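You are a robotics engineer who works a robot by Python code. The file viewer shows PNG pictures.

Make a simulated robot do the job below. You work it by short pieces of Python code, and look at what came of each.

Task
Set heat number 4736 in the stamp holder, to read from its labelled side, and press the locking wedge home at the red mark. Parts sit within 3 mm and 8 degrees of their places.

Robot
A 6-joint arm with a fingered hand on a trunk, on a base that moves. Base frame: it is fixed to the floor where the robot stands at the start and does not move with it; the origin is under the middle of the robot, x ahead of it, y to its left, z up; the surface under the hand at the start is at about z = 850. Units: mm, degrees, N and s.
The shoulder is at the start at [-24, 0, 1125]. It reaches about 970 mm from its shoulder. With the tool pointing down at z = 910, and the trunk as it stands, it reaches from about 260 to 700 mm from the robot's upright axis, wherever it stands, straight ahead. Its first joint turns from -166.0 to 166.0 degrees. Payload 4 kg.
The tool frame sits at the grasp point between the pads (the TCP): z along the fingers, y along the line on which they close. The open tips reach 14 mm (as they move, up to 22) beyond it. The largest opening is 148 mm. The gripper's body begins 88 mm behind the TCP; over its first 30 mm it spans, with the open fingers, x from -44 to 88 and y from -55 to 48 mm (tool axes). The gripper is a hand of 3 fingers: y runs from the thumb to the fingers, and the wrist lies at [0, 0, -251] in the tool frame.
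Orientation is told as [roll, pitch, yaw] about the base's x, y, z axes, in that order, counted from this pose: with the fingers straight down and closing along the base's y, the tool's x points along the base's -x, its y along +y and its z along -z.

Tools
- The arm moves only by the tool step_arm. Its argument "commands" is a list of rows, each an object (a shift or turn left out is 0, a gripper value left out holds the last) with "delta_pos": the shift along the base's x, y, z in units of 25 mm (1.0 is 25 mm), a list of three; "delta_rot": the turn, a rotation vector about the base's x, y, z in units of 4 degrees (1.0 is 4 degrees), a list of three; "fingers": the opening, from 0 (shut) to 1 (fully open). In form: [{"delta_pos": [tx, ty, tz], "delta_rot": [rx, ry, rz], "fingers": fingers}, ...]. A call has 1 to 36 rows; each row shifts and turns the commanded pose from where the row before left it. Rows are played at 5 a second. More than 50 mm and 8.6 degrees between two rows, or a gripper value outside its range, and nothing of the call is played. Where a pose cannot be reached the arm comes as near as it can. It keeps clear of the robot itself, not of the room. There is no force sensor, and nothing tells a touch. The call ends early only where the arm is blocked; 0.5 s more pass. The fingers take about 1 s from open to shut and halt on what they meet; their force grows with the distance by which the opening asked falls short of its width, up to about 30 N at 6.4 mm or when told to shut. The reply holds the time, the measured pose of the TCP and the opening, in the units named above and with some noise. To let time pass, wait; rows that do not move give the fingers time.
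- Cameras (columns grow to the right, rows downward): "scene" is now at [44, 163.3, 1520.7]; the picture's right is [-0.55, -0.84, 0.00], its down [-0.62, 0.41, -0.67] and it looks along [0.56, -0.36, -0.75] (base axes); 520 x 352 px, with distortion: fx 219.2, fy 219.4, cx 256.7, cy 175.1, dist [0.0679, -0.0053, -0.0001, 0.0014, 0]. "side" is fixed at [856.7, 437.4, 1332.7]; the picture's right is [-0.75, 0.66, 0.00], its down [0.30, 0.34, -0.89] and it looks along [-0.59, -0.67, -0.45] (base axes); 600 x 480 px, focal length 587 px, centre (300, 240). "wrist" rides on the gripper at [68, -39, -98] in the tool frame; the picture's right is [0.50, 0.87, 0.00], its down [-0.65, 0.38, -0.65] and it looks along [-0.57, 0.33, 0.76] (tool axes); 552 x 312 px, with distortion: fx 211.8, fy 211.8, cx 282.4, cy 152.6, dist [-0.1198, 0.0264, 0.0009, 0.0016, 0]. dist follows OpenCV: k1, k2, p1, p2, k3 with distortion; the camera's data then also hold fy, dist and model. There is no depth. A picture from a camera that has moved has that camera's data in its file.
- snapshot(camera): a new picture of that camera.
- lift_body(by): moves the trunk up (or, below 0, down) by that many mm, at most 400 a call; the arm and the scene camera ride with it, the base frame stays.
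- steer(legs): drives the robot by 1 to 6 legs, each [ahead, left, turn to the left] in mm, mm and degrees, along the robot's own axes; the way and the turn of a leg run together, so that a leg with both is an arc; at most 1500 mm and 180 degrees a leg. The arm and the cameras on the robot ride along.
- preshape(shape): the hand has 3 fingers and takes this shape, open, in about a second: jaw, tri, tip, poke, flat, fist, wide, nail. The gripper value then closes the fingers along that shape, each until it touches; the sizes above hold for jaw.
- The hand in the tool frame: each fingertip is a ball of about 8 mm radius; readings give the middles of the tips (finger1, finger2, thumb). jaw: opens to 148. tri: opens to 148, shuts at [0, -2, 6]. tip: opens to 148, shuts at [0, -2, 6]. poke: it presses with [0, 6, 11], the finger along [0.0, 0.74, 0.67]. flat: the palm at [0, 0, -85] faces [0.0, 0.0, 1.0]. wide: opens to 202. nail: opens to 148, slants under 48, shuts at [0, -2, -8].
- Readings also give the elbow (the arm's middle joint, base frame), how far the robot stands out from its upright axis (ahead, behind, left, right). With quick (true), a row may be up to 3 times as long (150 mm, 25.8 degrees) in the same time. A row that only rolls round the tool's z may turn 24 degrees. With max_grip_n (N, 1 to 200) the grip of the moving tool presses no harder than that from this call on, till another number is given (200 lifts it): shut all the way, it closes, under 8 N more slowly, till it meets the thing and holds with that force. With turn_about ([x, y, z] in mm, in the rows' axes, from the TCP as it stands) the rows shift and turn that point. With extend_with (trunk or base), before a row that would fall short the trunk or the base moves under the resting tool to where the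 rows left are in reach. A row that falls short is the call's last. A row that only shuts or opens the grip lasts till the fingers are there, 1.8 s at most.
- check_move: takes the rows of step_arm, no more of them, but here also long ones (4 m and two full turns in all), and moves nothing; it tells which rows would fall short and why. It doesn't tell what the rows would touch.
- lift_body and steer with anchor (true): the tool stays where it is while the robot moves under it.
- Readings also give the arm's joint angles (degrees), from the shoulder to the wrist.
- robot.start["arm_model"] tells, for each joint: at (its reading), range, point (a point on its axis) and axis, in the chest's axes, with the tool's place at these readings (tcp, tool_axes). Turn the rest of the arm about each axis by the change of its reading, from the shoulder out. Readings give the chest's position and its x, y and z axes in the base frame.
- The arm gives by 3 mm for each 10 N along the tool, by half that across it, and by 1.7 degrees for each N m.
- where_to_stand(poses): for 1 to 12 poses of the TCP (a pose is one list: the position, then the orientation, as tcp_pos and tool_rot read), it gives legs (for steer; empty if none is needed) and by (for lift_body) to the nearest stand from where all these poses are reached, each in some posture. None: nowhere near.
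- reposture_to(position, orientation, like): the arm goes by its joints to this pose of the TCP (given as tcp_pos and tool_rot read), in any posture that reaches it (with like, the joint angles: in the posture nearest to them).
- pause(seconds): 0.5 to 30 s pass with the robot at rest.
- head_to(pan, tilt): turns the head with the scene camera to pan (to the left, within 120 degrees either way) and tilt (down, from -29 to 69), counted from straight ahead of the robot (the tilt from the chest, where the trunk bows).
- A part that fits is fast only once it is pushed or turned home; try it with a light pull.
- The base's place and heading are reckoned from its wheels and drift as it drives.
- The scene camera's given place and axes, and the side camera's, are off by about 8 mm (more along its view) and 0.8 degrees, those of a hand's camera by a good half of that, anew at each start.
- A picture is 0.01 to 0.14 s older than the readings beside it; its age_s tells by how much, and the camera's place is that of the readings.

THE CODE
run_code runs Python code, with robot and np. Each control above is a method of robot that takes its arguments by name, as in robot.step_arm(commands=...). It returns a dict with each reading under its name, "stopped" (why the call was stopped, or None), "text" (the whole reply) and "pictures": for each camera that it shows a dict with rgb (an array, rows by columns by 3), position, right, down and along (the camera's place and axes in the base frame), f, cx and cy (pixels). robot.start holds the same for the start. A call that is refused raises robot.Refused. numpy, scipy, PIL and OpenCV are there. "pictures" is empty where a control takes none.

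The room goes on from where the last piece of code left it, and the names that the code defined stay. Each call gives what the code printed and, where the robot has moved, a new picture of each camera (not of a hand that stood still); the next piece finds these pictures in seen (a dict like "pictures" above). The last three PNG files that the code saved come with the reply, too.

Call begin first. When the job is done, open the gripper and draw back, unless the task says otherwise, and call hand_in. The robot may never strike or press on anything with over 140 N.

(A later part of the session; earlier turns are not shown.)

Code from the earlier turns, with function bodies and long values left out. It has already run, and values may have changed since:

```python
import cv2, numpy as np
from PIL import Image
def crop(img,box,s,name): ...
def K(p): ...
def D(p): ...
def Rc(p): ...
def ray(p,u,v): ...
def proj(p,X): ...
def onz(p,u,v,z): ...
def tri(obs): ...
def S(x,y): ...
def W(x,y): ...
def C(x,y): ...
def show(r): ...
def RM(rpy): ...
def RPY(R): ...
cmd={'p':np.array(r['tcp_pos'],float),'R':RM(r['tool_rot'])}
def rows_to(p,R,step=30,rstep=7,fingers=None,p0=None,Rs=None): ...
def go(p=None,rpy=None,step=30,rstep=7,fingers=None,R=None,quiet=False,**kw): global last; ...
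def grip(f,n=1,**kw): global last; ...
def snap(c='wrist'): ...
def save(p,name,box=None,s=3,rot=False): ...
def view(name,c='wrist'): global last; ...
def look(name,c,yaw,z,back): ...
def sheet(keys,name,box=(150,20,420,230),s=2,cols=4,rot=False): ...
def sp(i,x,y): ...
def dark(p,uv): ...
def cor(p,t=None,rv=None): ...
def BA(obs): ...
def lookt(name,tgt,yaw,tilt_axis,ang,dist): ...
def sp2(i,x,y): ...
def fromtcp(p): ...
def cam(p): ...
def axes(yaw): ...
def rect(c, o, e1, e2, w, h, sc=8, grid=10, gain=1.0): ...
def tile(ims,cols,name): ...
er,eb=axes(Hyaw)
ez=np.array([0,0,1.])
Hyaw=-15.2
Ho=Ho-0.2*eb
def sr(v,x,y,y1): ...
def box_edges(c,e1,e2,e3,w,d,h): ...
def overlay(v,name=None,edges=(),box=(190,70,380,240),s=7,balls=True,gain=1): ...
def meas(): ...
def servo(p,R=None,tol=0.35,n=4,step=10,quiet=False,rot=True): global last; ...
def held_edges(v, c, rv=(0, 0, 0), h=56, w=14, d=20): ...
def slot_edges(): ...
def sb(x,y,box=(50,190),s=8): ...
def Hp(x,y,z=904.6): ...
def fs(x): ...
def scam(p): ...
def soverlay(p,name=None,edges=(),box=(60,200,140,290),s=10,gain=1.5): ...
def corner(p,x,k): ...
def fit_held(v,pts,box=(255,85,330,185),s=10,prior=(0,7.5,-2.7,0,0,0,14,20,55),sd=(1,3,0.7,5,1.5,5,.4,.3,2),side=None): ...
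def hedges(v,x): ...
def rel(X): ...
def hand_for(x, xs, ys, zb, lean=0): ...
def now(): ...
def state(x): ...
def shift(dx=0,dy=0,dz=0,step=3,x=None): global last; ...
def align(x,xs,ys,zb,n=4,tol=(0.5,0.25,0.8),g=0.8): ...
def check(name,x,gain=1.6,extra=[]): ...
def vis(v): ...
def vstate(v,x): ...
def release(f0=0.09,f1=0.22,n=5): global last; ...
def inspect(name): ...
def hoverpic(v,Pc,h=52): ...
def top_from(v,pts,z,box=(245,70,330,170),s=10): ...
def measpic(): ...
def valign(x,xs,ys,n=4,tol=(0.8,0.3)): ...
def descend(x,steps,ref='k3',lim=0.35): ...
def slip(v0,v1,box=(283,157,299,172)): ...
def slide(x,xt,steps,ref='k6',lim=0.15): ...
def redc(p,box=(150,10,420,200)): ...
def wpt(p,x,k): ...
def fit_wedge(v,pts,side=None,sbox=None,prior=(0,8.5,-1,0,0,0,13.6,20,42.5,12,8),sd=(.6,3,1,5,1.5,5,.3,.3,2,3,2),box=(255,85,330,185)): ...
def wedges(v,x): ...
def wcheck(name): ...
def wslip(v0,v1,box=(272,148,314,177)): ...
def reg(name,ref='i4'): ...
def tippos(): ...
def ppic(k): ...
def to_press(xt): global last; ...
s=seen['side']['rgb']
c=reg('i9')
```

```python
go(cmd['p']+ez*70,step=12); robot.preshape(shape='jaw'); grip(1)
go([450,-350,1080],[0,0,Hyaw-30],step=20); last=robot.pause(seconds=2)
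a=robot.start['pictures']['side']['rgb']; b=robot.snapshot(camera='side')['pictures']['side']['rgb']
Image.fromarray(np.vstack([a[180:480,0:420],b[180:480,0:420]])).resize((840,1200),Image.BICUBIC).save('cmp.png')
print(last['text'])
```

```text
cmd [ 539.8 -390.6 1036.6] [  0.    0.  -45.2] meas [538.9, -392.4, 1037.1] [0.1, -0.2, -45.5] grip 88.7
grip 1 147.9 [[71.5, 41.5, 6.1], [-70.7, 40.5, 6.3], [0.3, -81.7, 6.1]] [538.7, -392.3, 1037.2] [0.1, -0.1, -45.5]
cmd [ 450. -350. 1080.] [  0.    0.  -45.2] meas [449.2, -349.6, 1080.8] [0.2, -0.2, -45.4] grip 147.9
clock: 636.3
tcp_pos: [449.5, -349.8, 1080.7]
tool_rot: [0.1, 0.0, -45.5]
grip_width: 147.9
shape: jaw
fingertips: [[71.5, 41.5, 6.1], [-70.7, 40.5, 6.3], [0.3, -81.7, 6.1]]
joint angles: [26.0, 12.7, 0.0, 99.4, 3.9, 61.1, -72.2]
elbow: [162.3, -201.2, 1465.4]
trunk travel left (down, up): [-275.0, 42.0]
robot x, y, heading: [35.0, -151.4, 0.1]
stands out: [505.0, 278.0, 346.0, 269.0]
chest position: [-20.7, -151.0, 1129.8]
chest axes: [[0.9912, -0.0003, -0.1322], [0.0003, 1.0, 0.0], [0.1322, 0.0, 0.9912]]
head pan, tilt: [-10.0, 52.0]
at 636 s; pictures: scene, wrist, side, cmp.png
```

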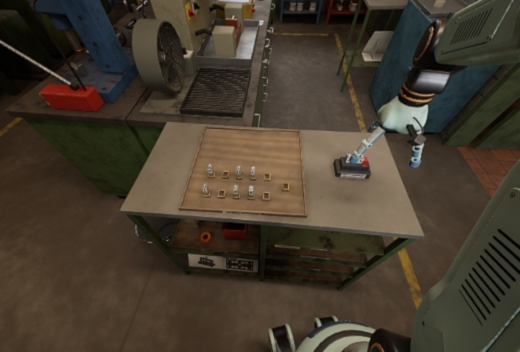

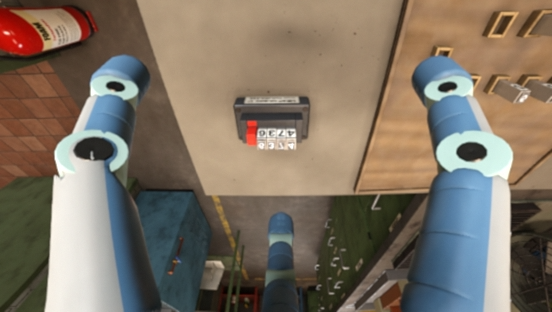

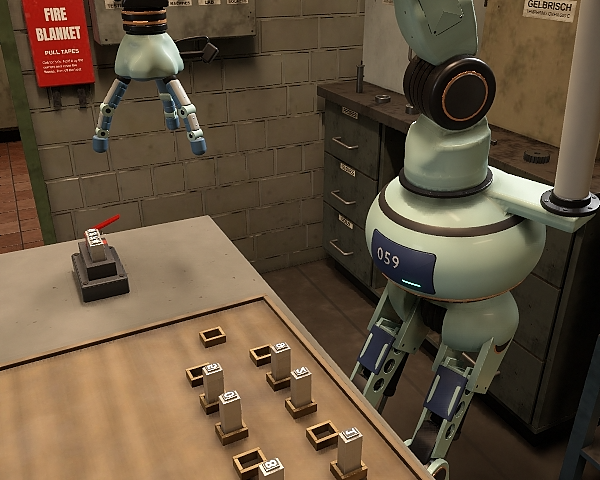

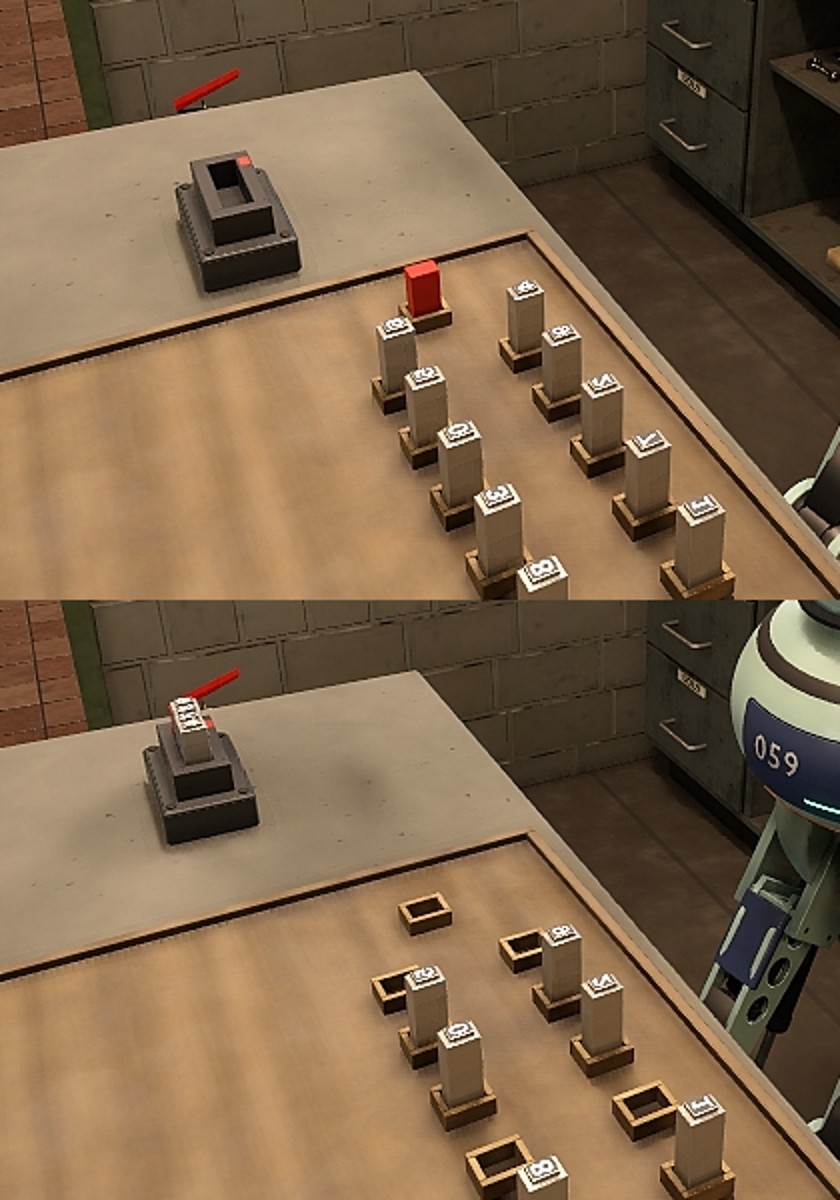

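Request:
hand_in()

```text
Handed in.
```

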